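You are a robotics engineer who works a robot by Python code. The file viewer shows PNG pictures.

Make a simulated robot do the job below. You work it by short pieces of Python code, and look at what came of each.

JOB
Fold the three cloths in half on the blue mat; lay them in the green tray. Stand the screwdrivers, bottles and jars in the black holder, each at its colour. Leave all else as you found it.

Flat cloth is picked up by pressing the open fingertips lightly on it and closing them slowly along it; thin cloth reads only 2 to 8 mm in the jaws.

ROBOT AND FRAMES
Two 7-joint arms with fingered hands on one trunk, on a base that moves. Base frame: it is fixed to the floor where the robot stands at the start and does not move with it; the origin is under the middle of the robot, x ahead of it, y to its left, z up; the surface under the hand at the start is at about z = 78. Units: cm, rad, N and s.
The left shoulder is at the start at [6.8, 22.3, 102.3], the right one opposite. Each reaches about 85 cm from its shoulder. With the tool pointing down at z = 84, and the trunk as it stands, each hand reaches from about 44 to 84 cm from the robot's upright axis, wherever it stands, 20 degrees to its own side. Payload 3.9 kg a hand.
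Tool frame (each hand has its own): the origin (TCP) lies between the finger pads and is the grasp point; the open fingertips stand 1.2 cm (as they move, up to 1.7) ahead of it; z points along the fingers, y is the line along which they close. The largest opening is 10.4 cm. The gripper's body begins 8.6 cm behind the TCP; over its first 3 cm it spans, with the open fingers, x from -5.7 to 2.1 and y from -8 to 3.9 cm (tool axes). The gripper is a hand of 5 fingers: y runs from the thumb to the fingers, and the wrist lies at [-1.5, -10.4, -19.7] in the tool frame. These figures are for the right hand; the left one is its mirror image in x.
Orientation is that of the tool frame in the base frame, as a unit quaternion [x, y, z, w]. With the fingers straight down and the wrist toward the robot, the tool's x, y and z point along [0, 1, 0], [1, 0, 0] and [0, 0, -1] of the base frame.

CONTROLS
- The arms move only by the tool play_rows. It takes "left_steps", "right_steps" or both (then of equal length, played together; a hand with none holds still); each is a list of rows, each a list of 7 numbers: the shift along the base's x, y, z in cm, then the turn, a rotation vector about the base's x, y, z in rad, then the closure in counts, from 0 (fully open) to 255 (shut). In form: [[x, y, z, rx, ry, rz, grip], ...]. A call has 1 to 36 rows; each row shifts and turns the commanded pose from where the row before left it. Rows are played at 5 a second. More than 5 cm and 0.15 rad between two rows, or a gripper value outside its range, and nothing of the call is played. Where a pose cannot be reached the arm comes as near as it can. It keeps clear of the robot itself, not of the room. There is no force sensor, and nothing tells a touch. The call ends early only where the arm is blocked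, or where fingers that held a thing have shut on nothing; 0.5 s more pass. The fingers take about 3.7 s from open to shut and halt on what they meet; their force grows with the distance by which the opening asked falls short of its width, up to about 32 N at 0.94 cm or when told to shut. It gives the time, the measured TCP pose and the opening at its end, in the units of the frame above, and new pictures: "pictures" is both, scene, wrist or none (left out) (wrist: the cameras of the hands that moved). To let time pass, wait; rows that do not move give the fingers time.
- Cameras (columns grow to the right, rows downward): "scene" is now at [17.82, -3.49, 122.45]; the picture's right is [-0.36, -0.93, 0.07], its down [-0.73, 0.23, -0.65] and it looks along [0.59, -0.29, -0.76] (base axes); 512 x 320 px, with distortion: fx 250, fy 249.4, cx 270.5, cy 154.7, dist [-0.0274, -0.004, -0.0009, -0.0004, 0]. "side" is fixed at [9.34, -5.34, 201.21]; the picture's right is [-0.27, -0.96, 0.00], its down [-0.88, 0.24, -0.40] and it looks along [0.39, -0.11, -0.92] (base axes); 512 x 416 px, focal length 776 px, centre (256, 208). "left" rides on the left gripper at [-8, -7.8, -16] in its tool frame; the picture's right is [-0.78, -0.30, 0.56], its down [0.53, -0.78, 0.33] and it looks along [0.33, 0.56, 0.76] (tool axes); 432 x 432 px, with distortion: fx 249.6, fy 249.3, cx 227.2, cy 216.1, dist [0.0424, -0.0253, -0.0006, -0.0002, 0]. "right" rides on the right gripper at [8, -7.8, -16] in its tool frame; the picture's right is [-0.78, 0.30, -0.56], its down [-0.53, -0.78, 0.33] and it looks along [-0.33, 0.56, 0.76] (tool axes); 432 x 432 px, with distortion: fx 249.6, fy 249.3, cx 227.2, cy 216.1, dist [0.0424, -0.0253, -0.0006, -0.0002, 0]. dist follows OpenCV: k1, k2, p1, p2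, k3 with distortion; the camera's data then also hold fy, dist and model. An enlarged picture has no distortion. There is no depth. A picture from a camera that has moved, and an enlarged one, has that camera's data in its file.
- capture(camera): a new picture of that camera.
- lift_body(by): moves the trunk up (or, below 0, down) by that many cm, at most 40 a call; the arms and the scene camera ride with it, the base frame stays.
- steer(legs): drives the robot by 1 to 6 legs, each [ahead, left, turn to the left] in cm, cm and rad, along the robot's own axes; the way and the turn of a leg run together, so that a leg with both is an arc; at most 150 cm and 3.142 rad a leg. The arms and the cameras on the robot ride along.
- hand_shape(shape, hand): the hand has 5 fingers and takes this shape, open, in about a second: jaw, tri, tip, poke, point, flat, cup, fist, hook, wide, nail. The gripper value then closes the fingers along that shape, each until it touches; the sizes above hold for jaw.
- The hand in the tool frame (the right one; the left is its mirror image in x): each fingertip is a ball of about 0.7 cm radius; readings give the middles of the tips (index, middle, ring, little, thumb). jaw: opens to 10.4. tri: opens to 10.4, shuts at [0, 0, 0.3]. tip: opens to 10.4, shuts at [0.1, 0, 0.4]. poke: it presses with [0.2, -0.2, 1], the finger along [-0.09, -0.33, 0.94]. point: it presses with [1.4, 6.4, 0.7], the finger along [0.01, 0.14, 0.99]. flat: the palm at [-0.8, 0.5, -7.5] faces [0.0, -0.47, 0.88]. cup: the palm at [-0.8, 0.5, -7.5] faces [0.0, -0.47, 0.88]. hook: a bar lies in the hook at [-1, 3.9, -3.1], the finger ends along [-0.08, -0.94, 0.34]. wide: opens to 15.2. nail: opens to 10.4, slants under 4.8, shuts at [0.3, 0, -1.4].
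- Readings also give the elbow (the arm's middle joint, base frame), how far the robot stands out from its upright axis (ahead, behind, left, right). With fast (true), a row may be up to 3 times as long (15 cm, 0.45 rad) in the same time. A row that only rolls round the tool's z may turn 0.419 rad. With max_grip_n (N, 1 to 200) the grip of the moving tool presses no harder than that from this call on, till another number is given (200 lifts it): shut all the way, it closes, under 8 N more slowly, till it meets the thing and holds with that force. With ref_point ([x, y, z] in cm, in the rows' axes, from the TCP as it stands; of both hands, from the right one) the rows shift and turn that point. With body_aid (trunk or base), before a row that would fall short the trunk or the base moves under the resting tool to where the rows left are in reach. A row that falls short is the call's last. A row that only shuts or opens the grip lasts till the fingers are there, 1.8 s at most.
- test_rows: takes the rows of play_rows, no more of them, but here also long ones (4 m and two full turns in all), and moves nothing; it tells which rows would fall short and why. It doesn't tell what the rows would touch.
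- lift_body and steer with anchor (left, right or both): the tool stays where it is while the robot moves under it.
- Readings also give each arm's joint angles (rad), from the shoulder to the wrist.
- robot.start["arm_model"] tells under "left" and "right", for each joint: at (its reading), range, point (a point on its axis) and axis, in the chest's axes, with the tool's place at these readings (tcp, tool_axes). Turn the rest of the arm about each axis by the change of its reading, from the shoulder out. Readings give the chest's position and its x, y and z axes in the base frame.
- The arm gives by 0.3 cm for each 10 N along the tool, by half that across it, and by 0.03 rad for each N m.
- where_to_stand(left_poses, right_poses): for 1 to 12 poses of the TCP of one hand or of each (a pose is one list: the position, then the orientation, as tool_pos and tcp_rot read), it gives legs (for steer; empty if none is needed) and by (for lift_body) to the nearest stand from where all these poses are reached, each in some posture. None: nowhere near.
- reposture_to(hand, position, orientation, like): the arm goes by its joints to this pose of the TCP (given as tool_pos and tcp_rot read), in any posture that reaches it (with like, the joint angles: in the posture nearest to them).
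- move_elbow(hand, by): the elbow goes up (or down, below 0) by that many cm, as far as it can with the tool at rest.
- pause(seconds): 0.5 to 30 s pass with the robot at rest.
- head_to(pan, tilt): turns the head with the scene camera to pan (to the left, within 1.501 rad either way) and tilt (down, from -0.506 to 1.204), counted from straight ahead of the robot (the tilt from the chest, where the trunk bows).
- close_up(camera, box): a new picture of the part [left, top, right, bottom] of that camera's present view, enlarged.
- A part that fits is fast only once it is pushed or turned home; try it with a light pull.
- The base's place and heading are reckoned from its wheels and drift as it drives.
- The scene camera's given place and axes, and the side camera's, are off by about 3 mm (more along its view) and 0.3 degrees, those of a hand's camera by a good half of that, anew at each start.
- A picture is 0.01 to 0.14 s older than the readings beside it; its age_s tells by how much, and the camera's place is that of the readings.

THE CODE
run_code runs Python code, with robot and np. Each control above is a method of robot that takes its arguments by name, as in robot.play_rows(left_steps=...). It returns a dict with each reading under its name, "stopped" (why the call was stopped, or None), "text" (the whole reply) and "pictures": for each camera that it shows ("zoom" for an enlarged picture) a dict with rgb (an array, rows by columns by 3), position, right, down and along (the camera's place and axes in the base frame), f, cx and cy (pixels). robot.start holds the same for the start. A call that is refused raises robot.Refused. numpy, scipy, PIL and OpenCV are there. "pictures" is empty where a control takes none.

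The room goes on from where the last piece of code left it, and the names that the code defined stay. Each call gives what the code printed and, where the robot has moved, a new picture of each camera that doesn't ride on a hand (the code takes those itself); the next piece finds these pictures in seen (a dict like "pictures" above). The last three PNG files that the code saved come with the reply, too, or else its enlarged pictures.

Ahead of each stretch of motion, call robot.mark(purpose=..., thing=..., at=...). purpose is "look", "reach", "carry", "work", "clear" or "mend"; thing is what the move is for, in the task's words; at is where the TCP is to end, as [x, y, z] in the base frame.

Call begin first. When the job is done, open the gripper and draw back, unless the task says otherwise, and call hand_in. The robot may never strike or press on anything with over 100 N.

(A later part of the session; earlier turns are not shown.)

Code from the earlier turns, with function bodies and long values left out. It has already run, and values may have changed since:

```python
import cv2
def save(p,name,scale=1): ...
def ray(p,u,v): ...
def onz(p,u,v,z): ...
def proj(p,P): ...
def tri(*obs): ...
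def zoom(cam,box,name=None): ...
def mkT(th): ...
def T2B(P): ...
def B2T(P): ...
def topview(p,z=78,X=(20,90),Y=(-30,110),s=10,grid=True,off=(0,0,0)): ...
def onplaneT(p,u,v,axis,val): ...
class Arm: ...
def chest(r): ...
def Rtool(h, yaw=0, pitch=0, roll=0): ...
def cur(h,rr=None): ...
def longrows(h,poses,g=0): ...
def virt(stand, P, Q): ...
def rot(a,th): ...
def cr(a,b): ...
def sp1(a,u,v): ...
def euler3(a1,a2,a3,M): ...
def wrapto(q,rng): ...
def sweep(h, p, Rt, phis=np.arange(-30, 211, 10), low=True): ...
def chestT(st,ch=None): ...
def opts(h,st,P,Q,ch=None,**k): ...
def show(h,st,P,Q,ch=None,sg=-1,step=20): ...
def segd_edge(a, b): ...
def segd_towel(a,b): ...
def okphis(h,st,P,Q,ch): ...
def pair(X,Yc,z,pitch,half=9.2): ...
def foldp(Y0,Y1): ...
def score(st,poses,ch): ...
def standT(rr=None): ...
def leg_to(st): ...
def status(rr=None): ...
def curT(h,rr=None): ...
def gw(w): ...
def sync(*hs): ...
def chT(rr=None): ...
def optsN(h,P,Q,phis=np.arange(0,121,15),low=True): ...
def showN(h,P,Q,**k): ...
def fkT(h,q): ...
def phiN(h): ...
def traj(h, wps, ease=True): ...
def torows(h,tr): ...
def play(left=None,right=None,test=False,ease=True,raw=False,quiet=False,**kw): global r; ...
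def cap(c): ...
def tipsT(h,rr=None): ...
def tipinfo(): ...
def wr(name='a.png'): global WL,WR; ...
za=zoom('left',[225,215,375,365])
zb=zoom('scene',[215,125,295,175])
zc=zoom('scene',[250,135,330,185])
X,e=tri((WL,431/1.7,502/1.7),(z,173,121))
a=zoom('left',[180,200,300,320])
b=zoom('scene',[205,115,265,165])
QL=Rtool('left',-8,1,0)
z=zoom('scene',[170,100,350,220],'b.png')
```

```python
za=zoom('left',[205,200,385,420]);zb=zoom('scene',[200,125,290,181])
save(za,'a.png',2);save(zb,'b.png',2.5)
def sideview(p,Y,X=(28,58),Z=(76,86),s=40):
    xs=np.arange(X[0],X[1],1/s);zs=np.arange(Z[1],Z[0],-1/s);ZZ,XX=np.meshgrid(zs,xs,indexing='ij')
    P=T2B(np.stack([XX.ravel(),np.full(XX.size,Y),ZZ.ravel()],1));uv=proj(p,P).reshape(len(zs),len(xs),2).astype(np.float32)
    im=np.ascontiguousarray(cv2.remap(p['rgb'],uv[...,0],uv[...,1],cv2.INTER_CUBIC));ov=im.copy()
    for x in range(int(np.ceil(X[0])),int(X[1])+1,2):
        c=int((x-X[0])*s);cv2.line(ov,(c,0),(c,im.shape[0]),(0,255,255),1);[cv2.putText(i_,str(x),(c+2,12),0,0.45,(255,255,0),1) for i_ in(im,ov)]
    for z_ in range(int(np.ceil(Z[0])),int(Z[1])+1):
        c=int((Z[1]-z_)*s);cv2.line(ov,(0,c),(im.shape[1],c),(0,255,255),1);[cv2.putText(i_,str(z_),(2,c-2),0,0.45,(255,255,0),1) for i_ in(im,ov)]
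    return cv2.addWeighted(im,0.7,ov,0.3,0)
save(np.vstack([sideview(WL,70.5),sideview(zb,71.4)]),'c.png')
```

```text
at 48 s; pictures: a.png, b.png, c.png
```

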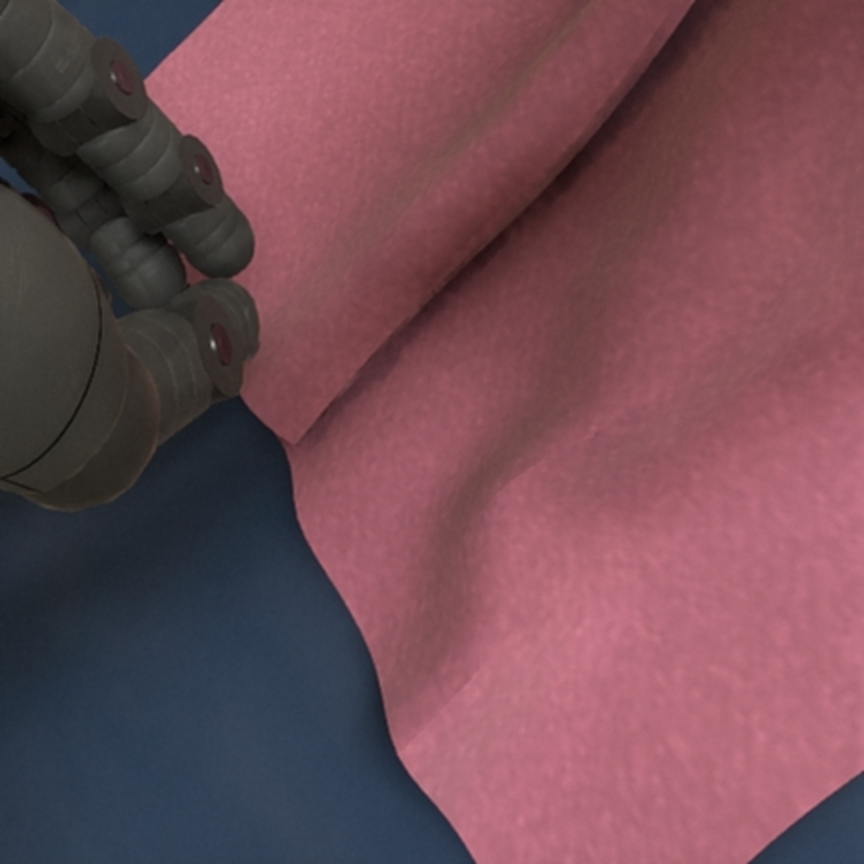

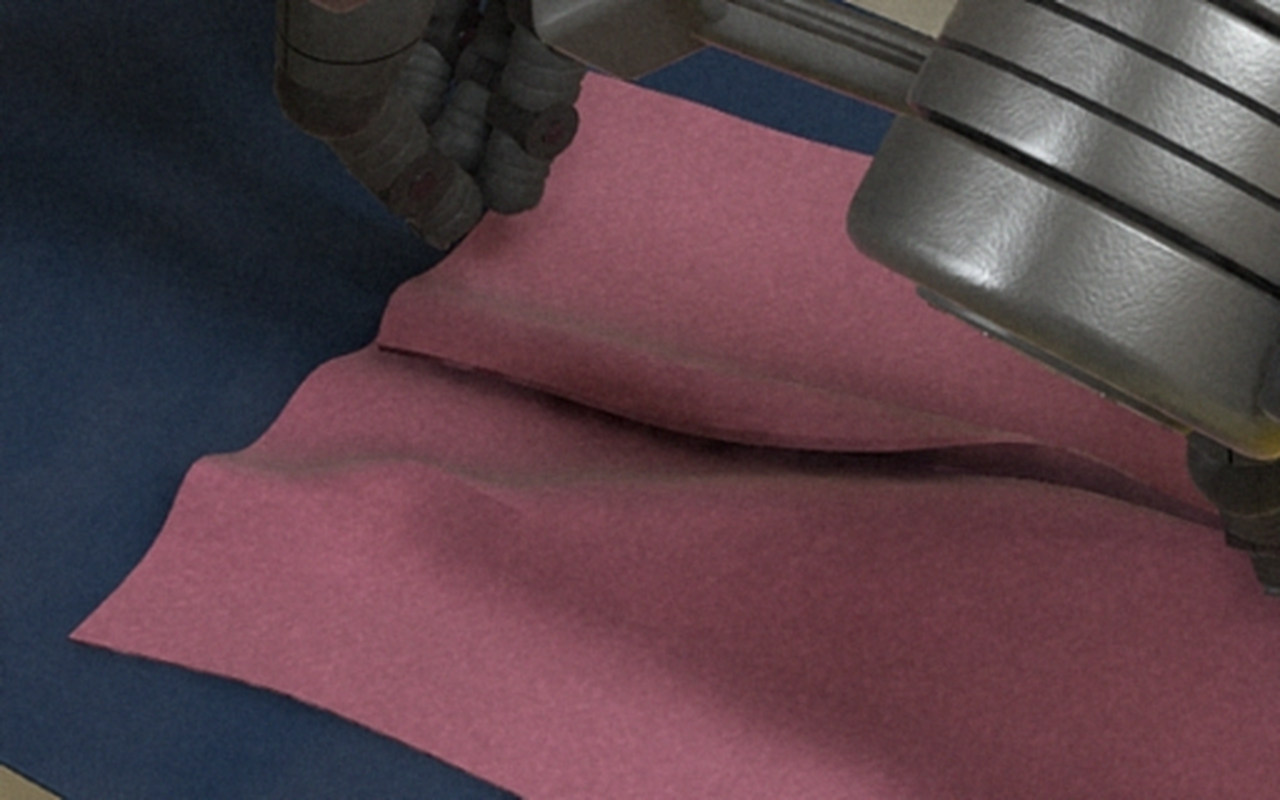

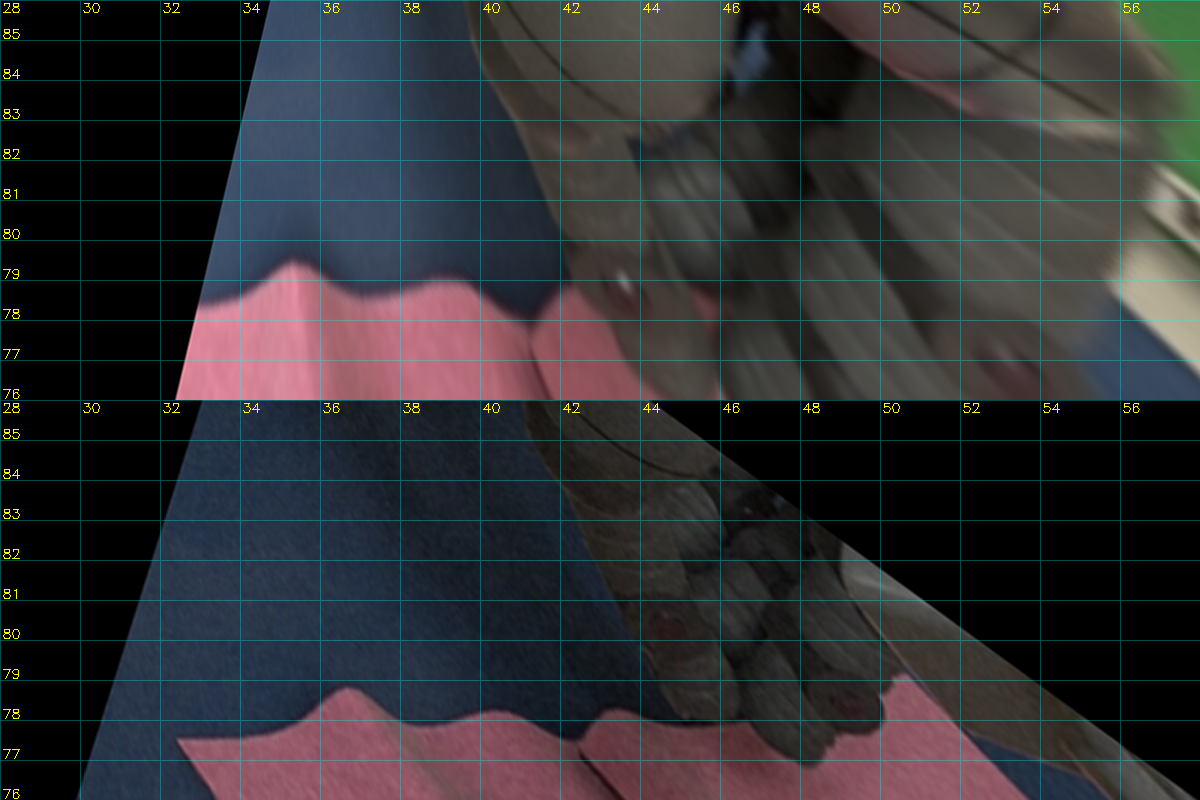

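```python
robot.mark(purpose="mend",thing="pink cloth",at=list(T2B([43.9,68.0,79.35])))
Qa=Rtool('left',-5,2.3,0);Qb=Rtool('left',-5,1.3,0)
play(left=[(6,[42.6,68.2,82.2],Qa,gw(5.6)),(4,[41.7,68.0,80.8],Qa,gw(5.6)),(3,[41.7,68.0,79.35],Qa,gw(5.6))],max_grip_n=200);tipinfo()
a=cap('left')
play(left=[(11,[43.9,68.0,79.3],Qb,0),(1,None,None,0)],ease=False);tipinfo()
b=cap('left');save(np.hstack([a['rgb'],b['rgb']]),'a.png',1.7)
z=zoom('scene',[170,100,350,220])
save(np.hstack([topview(z,z=78.4,X=(27,62),Y=(42,76),s=15),topview(b,z=78.4,X=(27,62),Y=(42,76),s=15),topview(cap('right'),z=78.4,X=(27,62),Y=(42,76),s=15)]),'c.png')
```

```text
left T [41.67 68.1  79.65] err [-0.03  0.1   0.3 ] rerr [ 0.  -0.1  0.1] w 5.48 elb [ 0. 72. 98.] phi 64
left [[-0.6, 3.47, 0.43], [1.14, 3.47, 0.35], [2.85, 3.58, -0.04], [-0.05, -3.54, 0.28]] zb [78.67 78.75 79.14 80.34 78.52]
right [[0.56, 0.11, 0.39], [-1.07, 0.31, 0.31], [-2.68, 0.02, 0.01], [0.1, -1.19, 0.16]] zb [81.62 81.71 82.   83.18 81.83]
left T [43.73 68.12 79.41] err [-0.17  0.12  0.11] rerr [ 0.1 -0.1  0.1] w 10.36 elb [ 3. 71. 99.] phi 64
left [[-0.68, 5.76, 0.3], [1.02, 6.16, 0.4], [2.66, 5.91, -0.01], [-0.16, -6.2, 0.09]] zb [78.55 78.46 78.87 80.58 78.47]
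right [[0.56, 0.11, 0.39], [-1.07, 0.31, 0.31], [-2.68, 0.02, 0.01], [0.1, -1.19, 0.16]] zb [81.63 81.72 82.01 83.19 81.84]
at 54 s; pictures: scene, side, a.png, c.png
```

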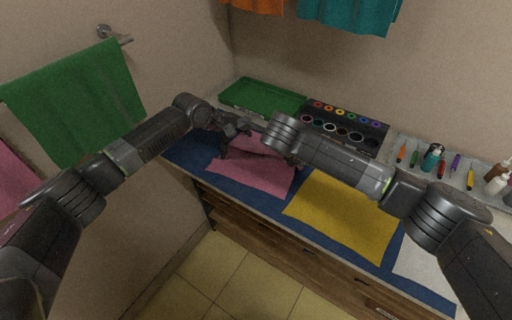

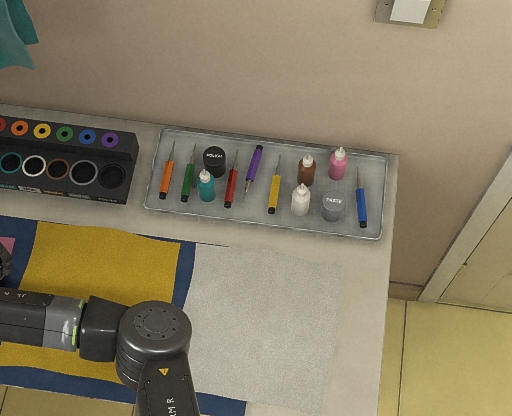

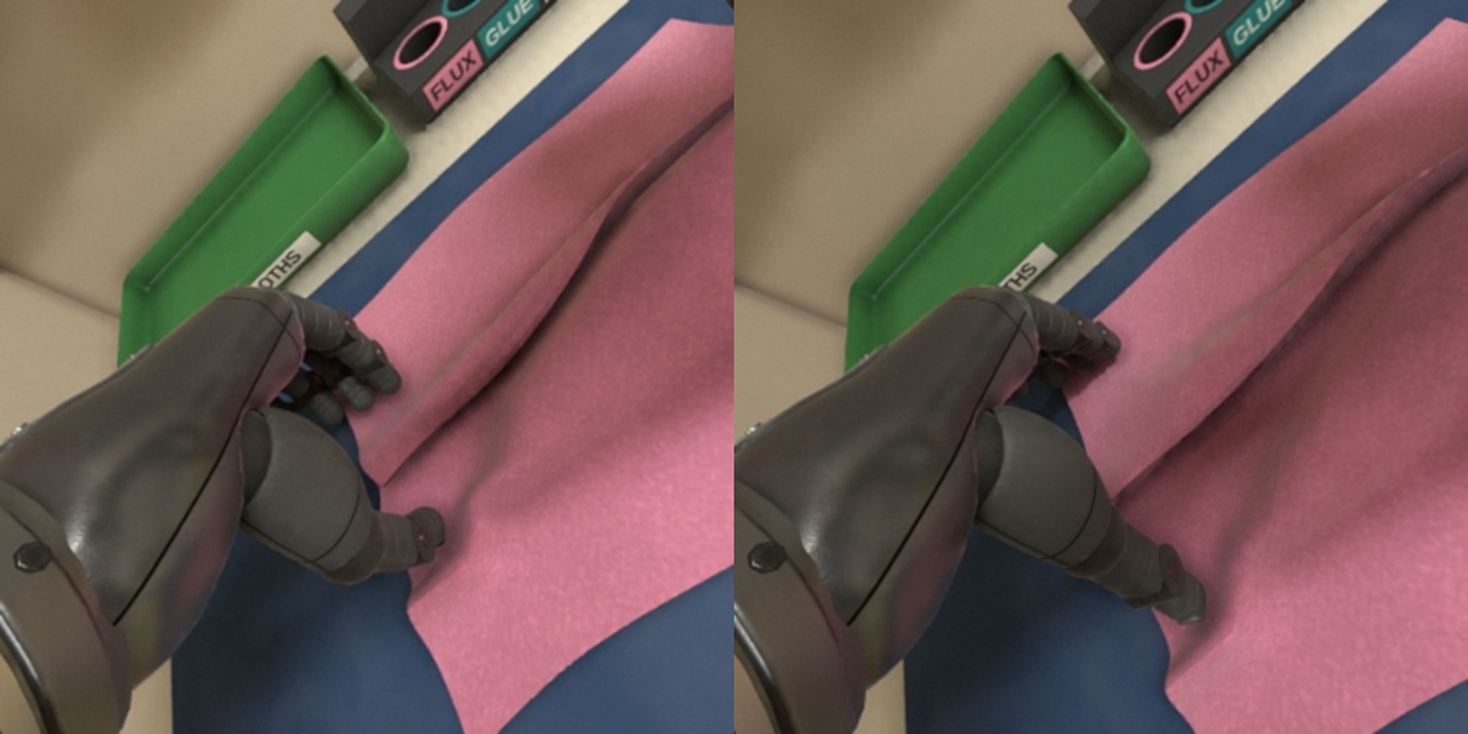

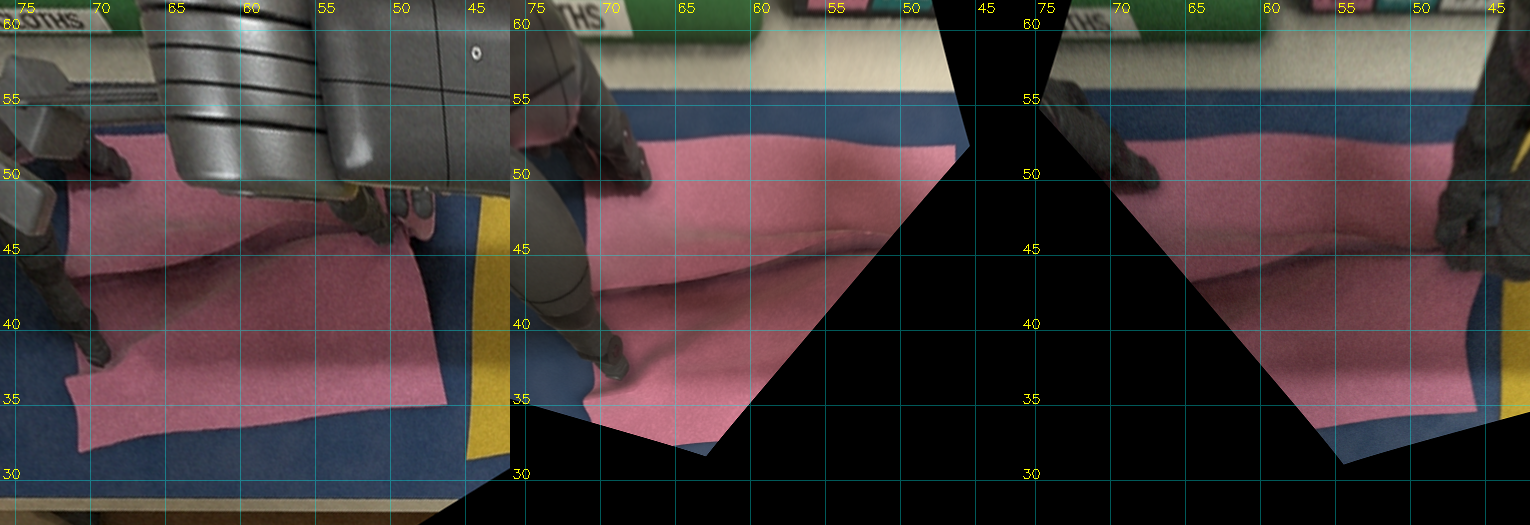

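```python
Qc=Rtool('left',-5,-1.5,0);QL=Rtool('left',-6,1.0,0)
play(left=[(1,[44.0,68.0,79.62],Qc,0),(5,[47.4,68.0,79.62],Qc,0)],ease=False);tipinfo()
play(left=[(2,[47.4,68.0,81],None,0),(12,[43.6,68.0,81],QL,gw(3.6)),(1,None,None,None)]);tipinfo()
b=cap('left');save(b,'a.png',1.7)
z=zoom('scene',[170,100,350,220])
save(np.hstack([topview(z,z=78.4,X=(27,62),Y=(42,76),s=15),topview(b,z=78.4,X=(27,62),Y=(42,76),s=15),topview(cap('right'),z=78.4,X=(27,62),Y=(42,76),s=15)]),'c.png')
```

```text
left T [47.31 68.04 79.7 ] err [-0.09  0.04  0.08] rerr [-0.1 -0.4  0.1] w 10.16 elb [  7.  69. 100.] phi 62
left [[-0.68, 5.76, 0.3], [1.13, 5.94, 0.41], [2.66, 5.91, -0.01], [0.04, -5.85, 0.28]] zb [78.59 78.48 78.9  80.7  78.83]
right [[0.56, 0.11, 0.39], [-1.07, 0.31, 0.31], [-2.68, 0.02, 0.01], [0.1, -1.19, 0.16]] zb [81.62 81.71 82.   83.18 81.83]
left T [43.48 68.11 81.03] err [-0.12  0.11  0.03] rerr [ 0.  -0.2  0.1] w 3.4 elb [ 2. 72. 99.] phi 64
left [[-0.55, 2.34, 0.44], [1.11, 2.3, 0.43], [2.74, 2.55, -0.03], [-0.14, -2.16, 0.19]] zb [79.94 79.95 80.42 81.62 80.09]
right [[0.56, 0.11, 0.39], [-1.07, 0.31, 0.31], [-2.68, 0.02, 0.01], [0.1, -1.19, 0.16]] zb [81.61 81.7  81.99 83.17 81.82]
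at 60 s; pictures: scene, side, a.png, c.png
```

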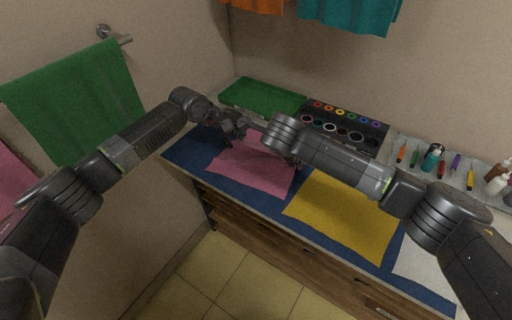

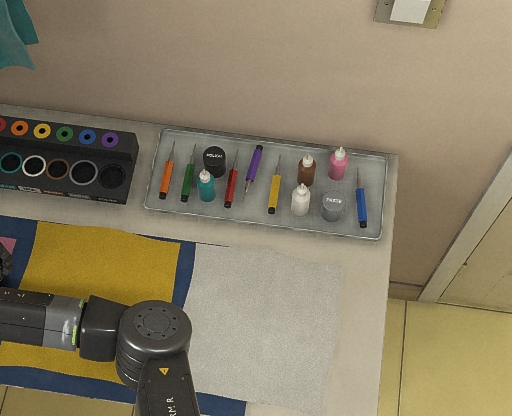

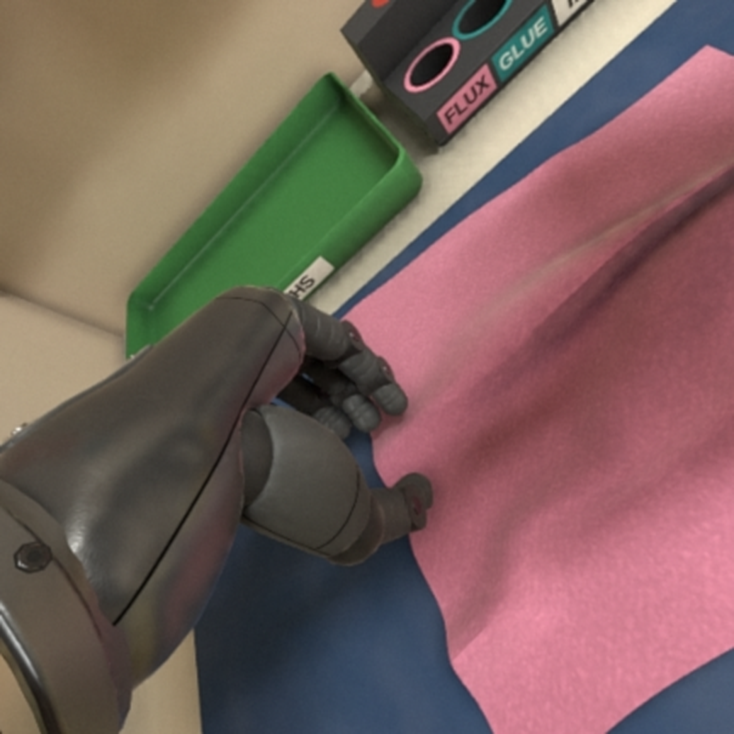

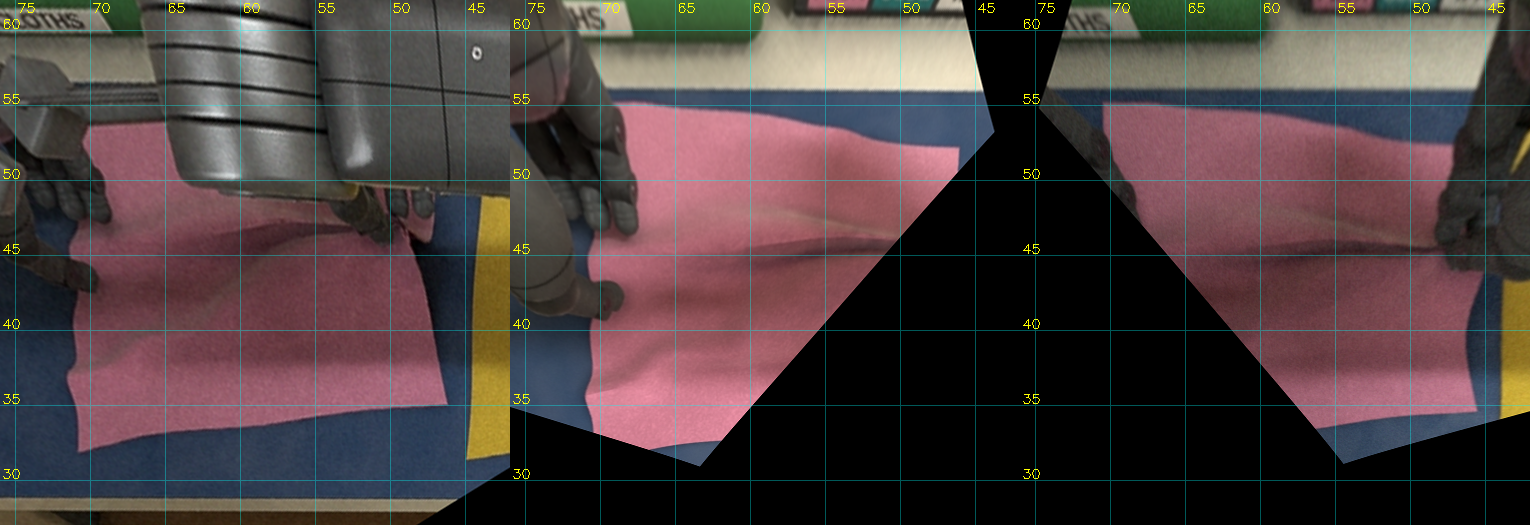

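```python
robot.mark(purpose="work",thing="pink cloth",at=list(T2B([43.7,67.9,79.25])))
QL=Rtool('left',-6,1.4,0)
play(left=[(3,[43.7,67.9,79.25],QL,gw(3.7))]);tipinfo()
Qe=Rtool('left',-6,3.0,0)
play(left=[(1,None,None,255),(6,[43.7,67.9,79.25],Qe,255),(3,None,None,255)],ease=False,max_grip_n=22);tipinfo()
a=zoom('left',[170,190,320,340]);b=zoom('scene',[205,115,265,165]);save(np.hstack([a['rgb'],cv2.resize(b['rgb'],(691,432))]),'b.png',1.3)
```

```text
left T [43.59 67.99 79.61] err [-0.11  0.09  0.36] rerr [-0.  -0.2  0.1] w 3.6 elb [ 2. 71. 99.] phi 62
left [[-0.63, 2.48, 0.38], [1.12, 2.53, 0.46], [2.74, 2.55, -0.03], [0.13, -2.62, 0.27]] zb [78.6  78.52 79.01 80.21 78.57]
right [[0.56, 0.11, 0.39], [-1.07, 0.31, 0.31], [-2.68, 0.02, 0.01], [0.1, -1.19, 0.16]] zb [81.63 81.72 82.01 83.19 81.84]
left T [43.63 67.92 79.65] err [-0.07  0.02  0.4 ] rerr [-0.1 -0.3  0.3] w 0.0 elb [ 2. 71. 98.] phi 62
left [[-0.59, 0.07, 0.27], [1.07, -0.2, 0.34], [2.64, 0.01, 0.08], [-0.01, -1.16, 0.13]] zb [78.69 78.6  78.87 80.12 78.75]
right [[0.56, 0.11, 0.39], [-1.07, 0.31, 0.31], [-2.68, 0.02, 0.01], [0.1, -1.19, 0.16]] zb [81.63 81.72 82.01 83.19 81.84]
at 65 s; pictures: scene, side, b.png
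```

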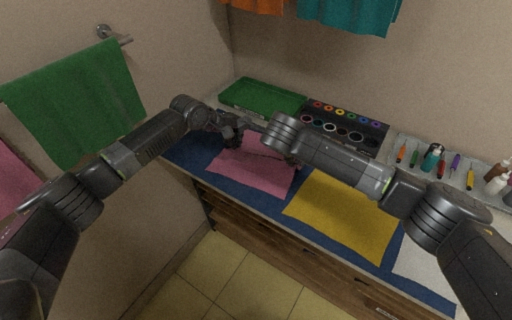

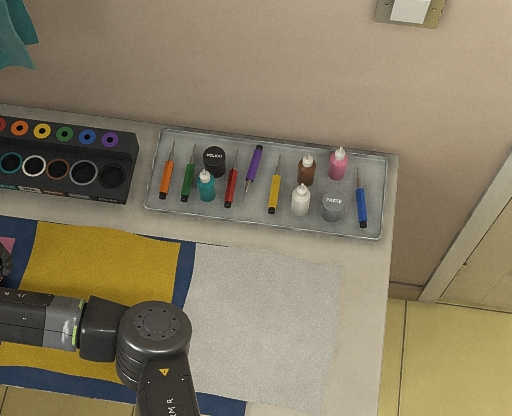

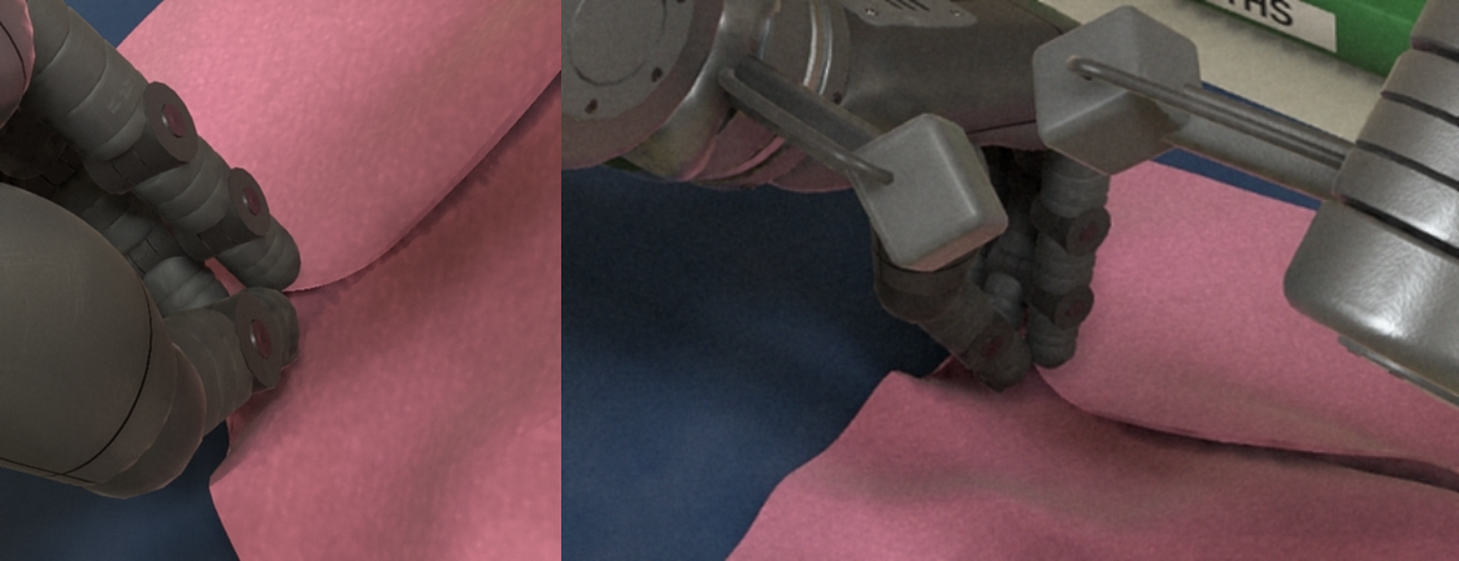

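```python
QL=Rtool('left',-8,2,0)
play(left=[(5,[44.0,68.3,82.7],QL,255)]);tipinfo()
wr();z=zoom('scene',[170,100,350,220],'b.png')
```

```text
left T [43.88 68.48 82.78] err [-0.12  0.18  0.08] rerr [-0.1 -0.4  0.5] w 0.0 elb [  3.  72. 100.] phi 62
left [[-0.59, 0.07, 0.27], [1.1, -0.26, 0.26], [2.64, 0.01, 0.08], [0.0, -1.08, 0.24]] zb [81.81 81.81 82.   83.25 81.79]
right [[0.56, 0.11, 0.39], [-1.07, 0.31, 0.31], [-2.68, 0.02, 0.01], [0.1, -1.19, 0.16]] zb [81.62 81.71 82.   83.18 81.83]
at 67 s; pictures: scene, side, a.png, b.png
```

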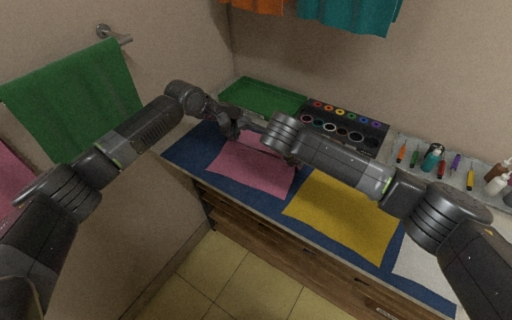

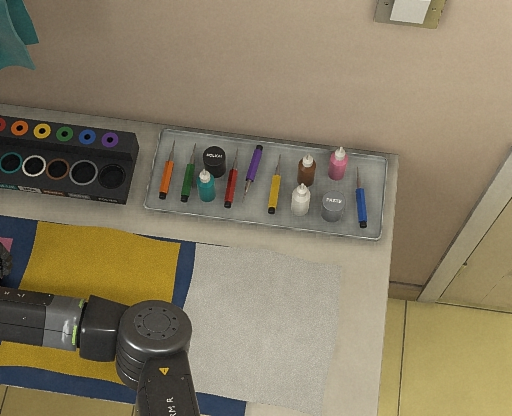

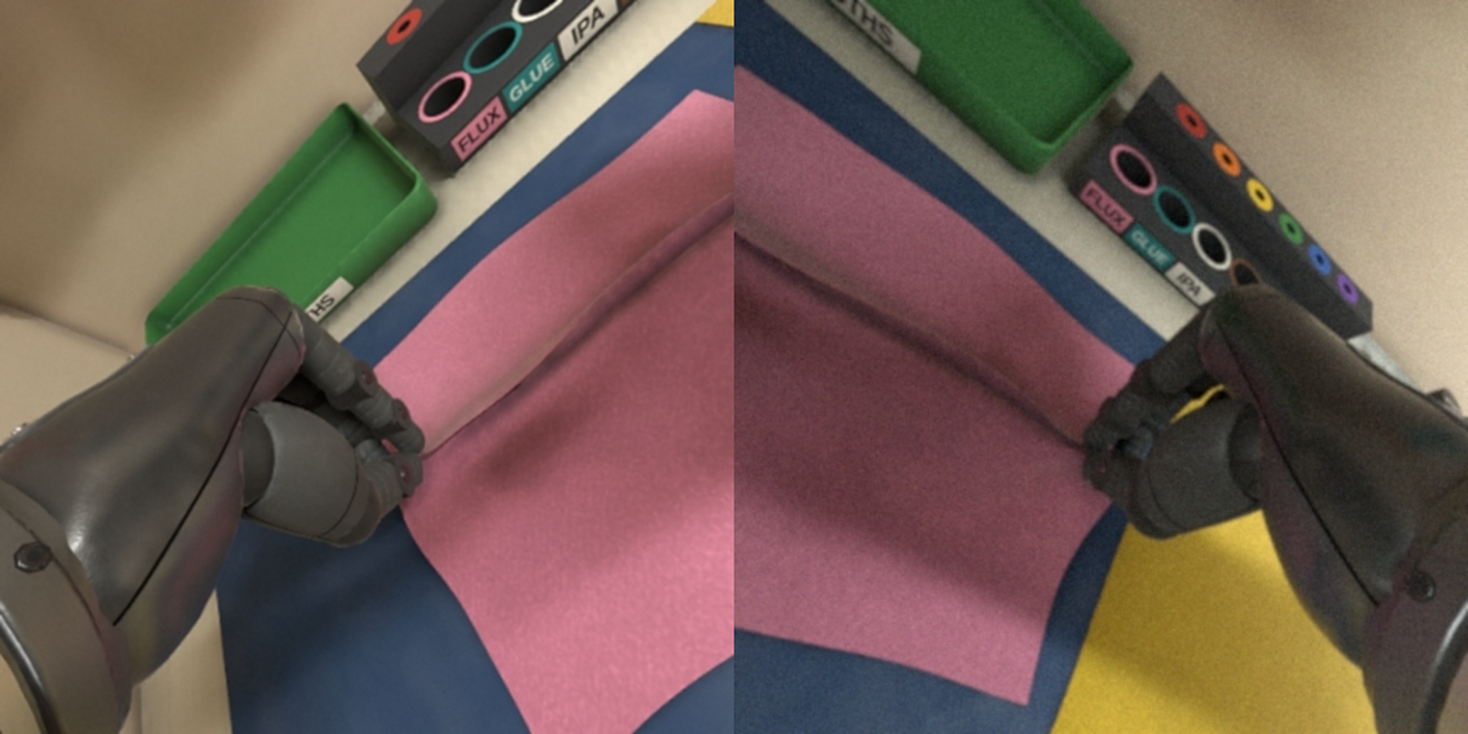

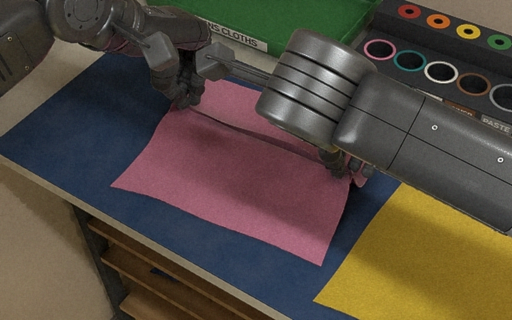

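```python
robot.mark(purpose="work",thing="pink cloth",at=list(T2B([44.5,68.5,80.3])))
sync()
QL=Rtool('left',-7,12,0);QR=Rtool('right',7,12,0)
play(left=[(7,[47.5,68.5,89.0],None,255),(7,[56.3,68.6,92.3],QL,255),(3,None,None,255)],right=[(7,[47.5,48.4,89.0],None,255),(7,[56.3,48.4,92.3],QR,255),(3,None,None,255)])
wr();z=zoom('scene',[170,70,350,190],'b.png')
```

```text
left T [56.38 68.56 92.25] err [ 0.08 -0.04 -0.05] rerr [ 0.3  0.3 -0.5] w 0.0 elb [ 13.  66. 106.] phi 52
right T [56.3  48.47 92.31] err [0.   0.07 0.01] rerr [ 0.1 -0.1  0.2] w 0.0 elb [ 35.  16. 105.] phi 68
at 72 s; pictures: scene, side, a.png, b.png
```

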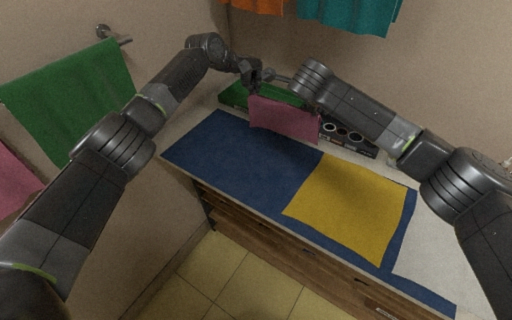

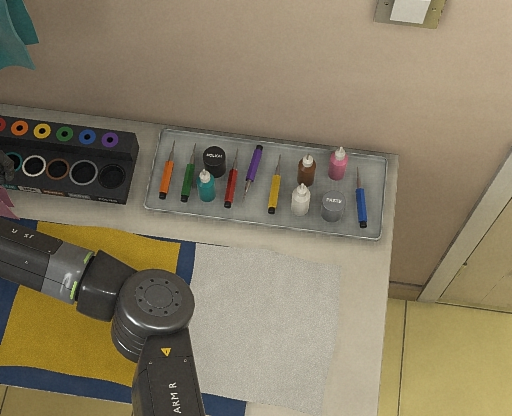

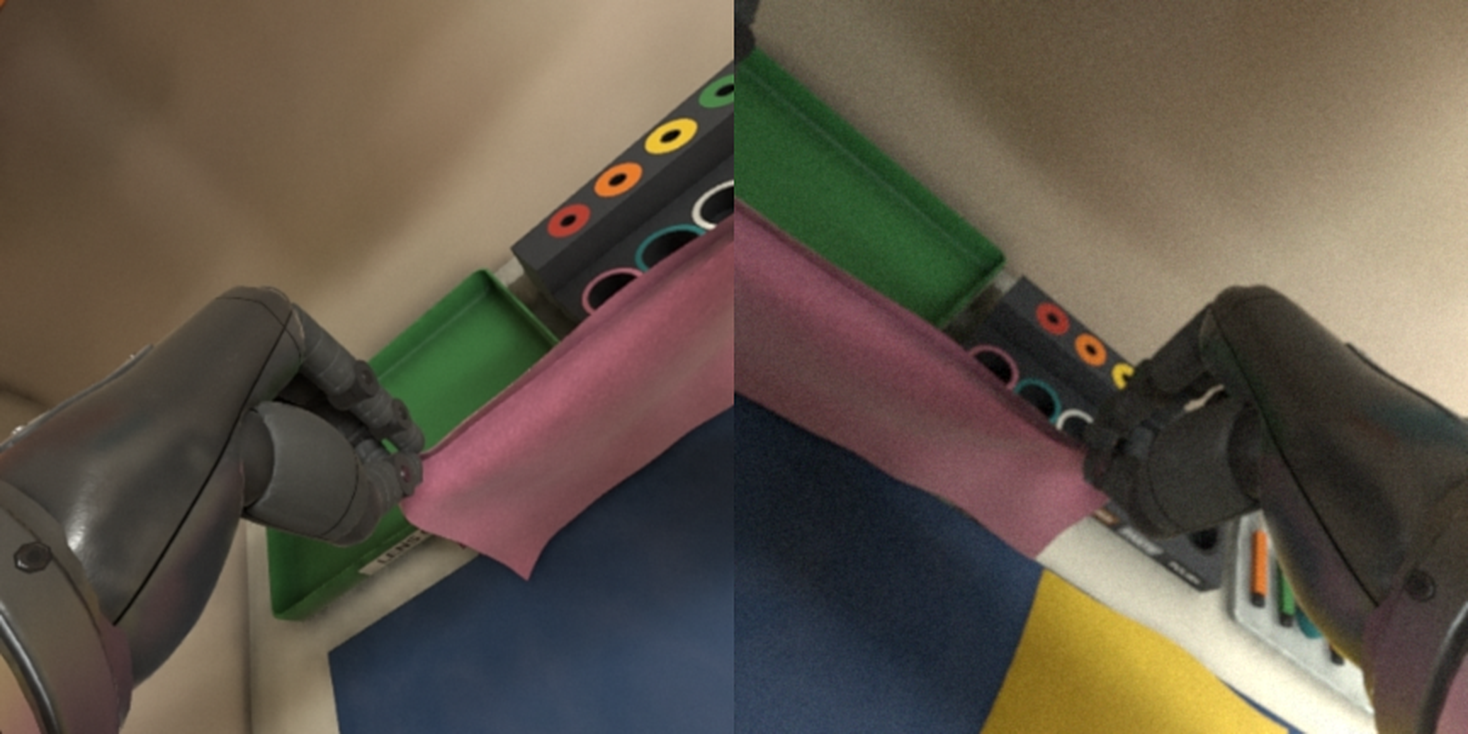

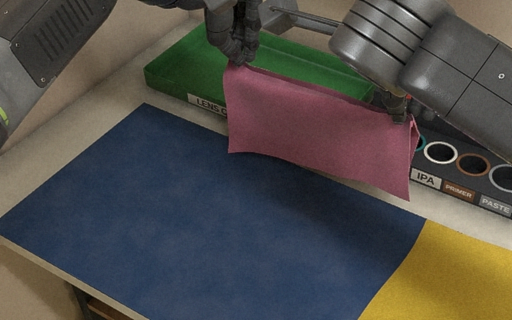

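```python
X,e=tri((WL,528/1.7,579/1.7),(z,229,153));print(B2T(X),e)
X,e=tri((WR,302/1.7,557/1.7),(z,409,200));print(B2T(X),e)
print(onplaneT(z,229,153,0,55.5),onplaneT(z,409,200,0,55.5),onplaneT(z,320,172,0,55.5),onplaneT(z,320,83,0,56.3))
a=zoom('scene',[285,100,345,150]);b=zoom('side',[0,150,70,240]);save(a,'a.png',2);save(b,'b.png',1.5)
```

```text
[53.11 69.67 79.31] [0.014027037808367027, 0.014027037808372172]
[54.66 45.96 82.17] [0.20687009764642453, 0.20687009764643222]
[55.5  71.57 76.68] [55.5  46.38 81.07] [55.5  57.89 79.84] [56.3  58.76 91.85]
at 72 s; pictures: a.png, b.png
```

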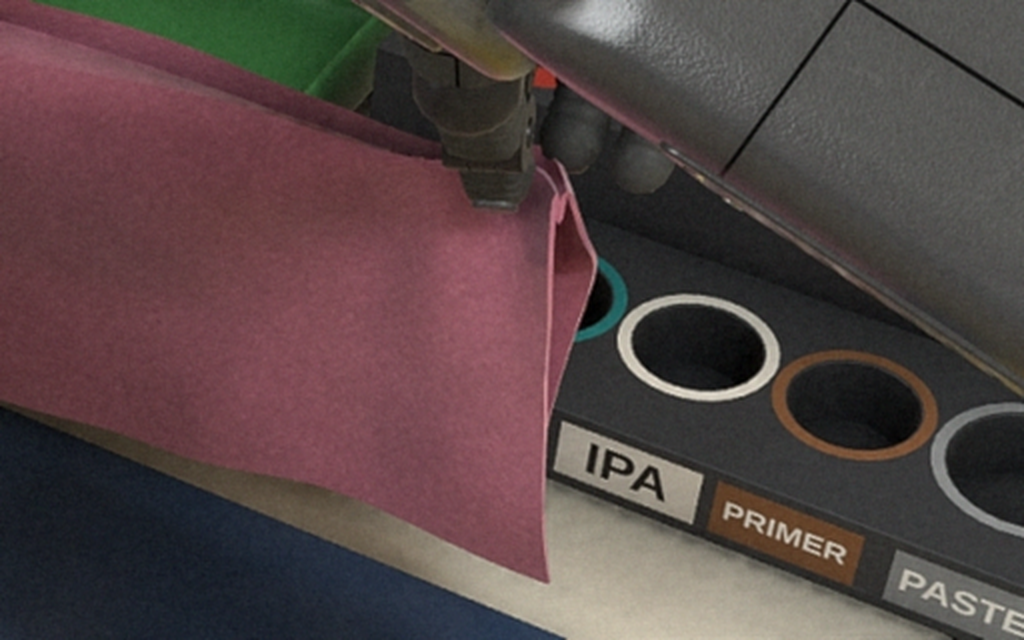

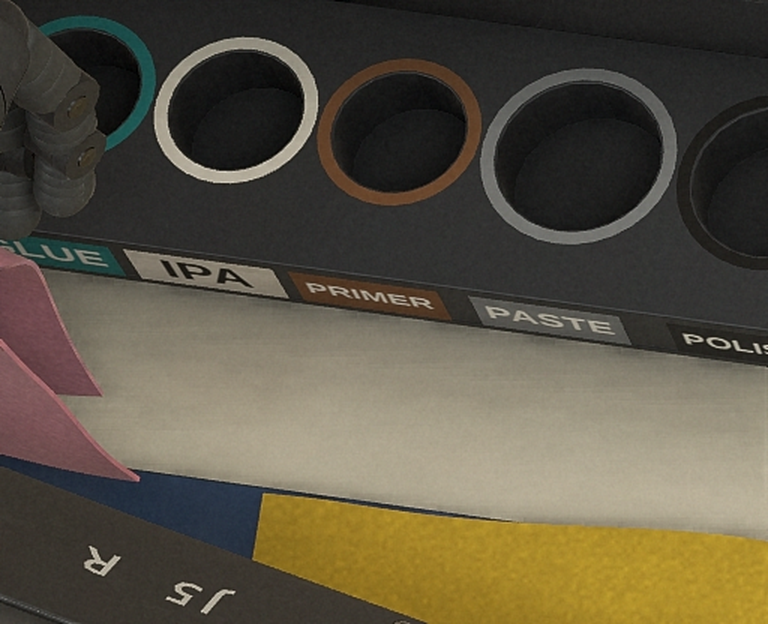

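```python
QL2=Rtool('left',-7,15,0);QR2=Rtool('right',7,15,0)
def both(wps,YL,YR,QL_,QR_,**k):
    return play(left=[(n,None if X is None else [X,YL,z_],QL_,g) for n,X,z_,g in wps],right=[(n,None if X is None else [X,YR,z_],QR_,g) for n,X,z_,g in wps],**k)
both([(3,54.6,91.6,255),(2,52.6,89.6,255),(9,43.6,80.3,255)],68.6,48.4,QL2,QR2)
robot.mark(purpose="clear",thing="pink cloth",at=list(T2B([40,68.6,86])))
both([(4,43.0,80.4,gw(2.2)),(4,40.5,80.6,gw(2.2)),(5,39.5,87,gw(3.7))],68.6,48.4,QL2,QR2)
wr();z=zoom('scene',[170,90,350,210],'b.png')
save(np.hstack([topview(z,z=78.5,X=(27,62),Y=(42,76),s=15),topview(WL,z=78.5,X=(27,62),Y=(42,76),s=15),topview(WR,z=78.5,X=(27,62),Y=(42,76),s=15)]),'c.png')
```

```text
left T [43.6  68.52 80.34] err [ 0.   -0.08  0.04] rerr [ 0.3  0.3 -0.4] w 0.0 elb [-2. 72. 97.] phi 62
right T [43.6  48.45 80.3 ] err [-0.    0.05  0.  ] rerr [-0.2 -0.1  0.1] w 0.0 elb [32. 15. 97.] phi 68
left T [39.52 68.56 87.01] err [ 0.02 -0.04  0.01] rerr [ 0.3  0.4 -0.4] w 3.73 elb [-5. 75. 99.] phi 64
right T [39.53 48.42 86.99] err [ 0.03  0.02 -0.01] rerr [-0.2  0.1  0.1] w 3.73 elb [33. 16. 99.] phi 68
at 78 s; pictures: scene, side, a.png, b.png, c.png
```

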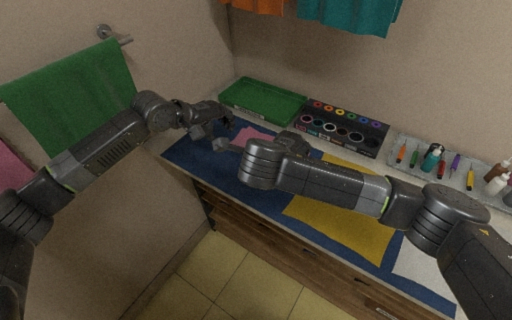

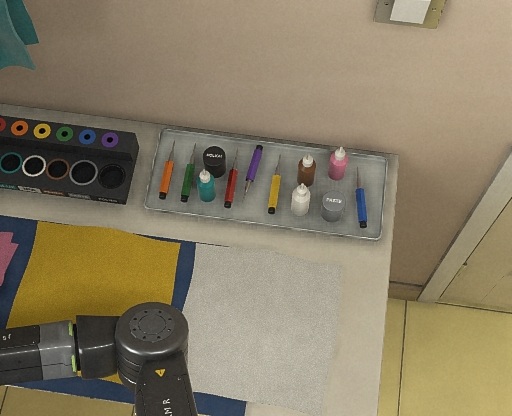

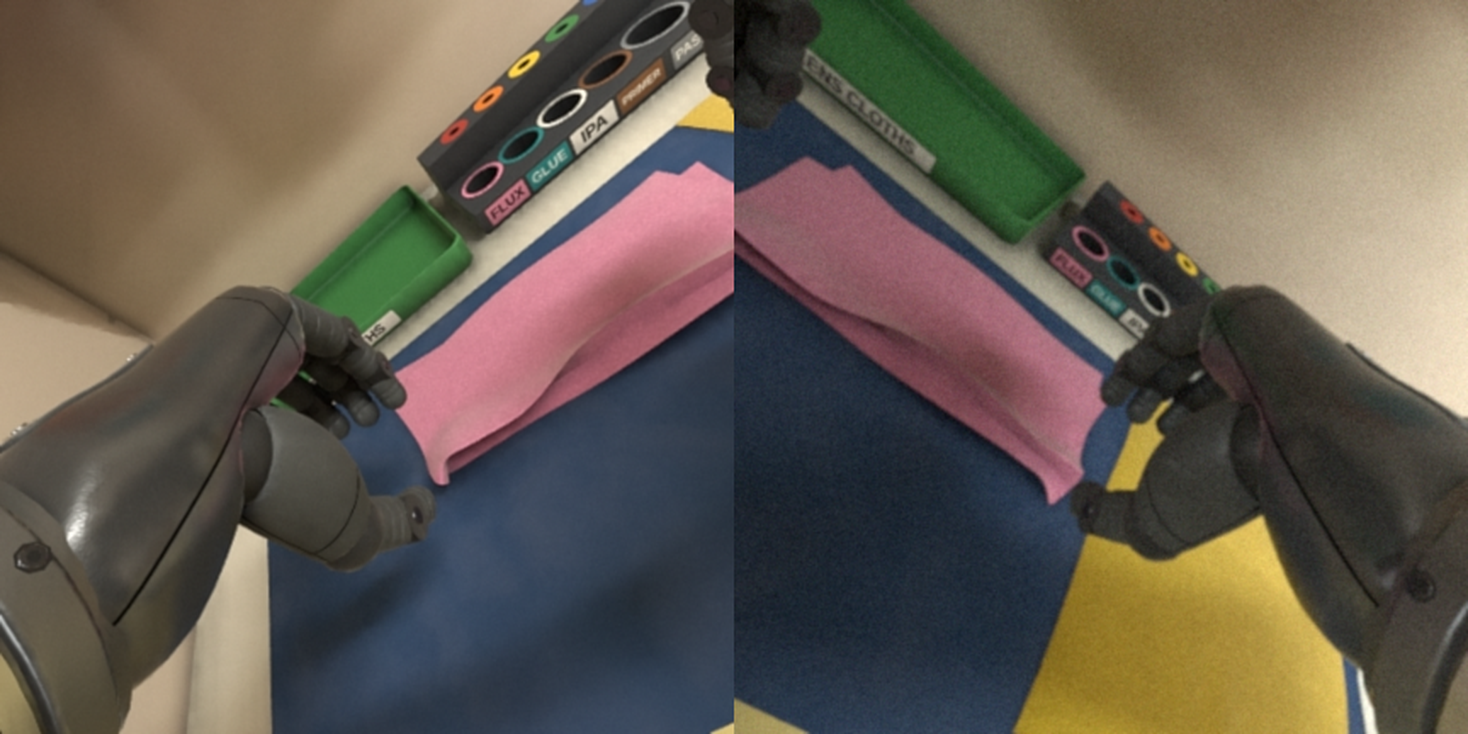

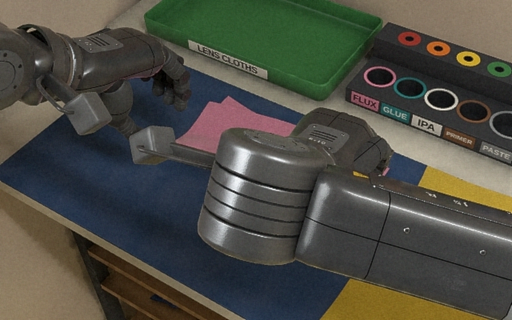

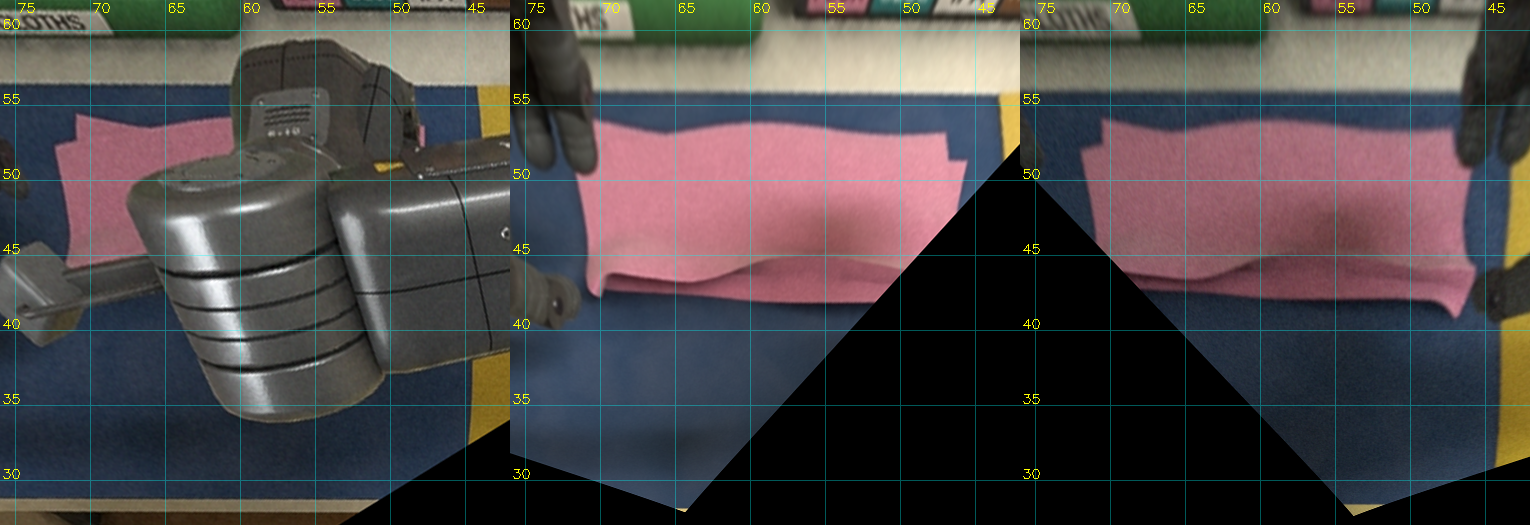

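```python
robot.mark(purpose="reach",thing="yellow cloth",at=list(T2B([43.4,41.0,79.25])))
sync()
QL=Rtool('left',-6,1.7,0);QR=Rtool('right',6,1.7,0)
play(left=[(8,[42.5,45,87],None,gw(4.1)),(5,[43.4,41.0,83],QL,gw(4.1))],right=[(8,[42.5,24.8,87],None,gw(4.1)),(5,[43.4,20.9,83],QR,gw(4.1))])
wr();z=zoom('scene',[220,120,430,280],'b.png')
save(np.hstack([topview(z,z=78.4,X=(27,62),Y=(14,48),s=15),topview(WL,z=78.4,X=(27,62),Y=(14,48),s=15),topview(WR,z=78.4,X=(27,62),Y=(14,48),s=15)]),'c.png')
```

```text
left T [43.42 41.06 82.98] err [ 0.02  0.06 -0.02] rerr [-0.  -0.1  0.1] w 4.12 elb [ 9. 62. 94.] phi 54
right T [43.36 20.98 82.99] err [-0.04  0.08 -0.01] rerr [ 0.3 -0.3  0. ] w 4.06 elb [ 31. -12. 102.] phi 78
at 82 s; pictures: scene, side, a.png, b.png, c.png
```

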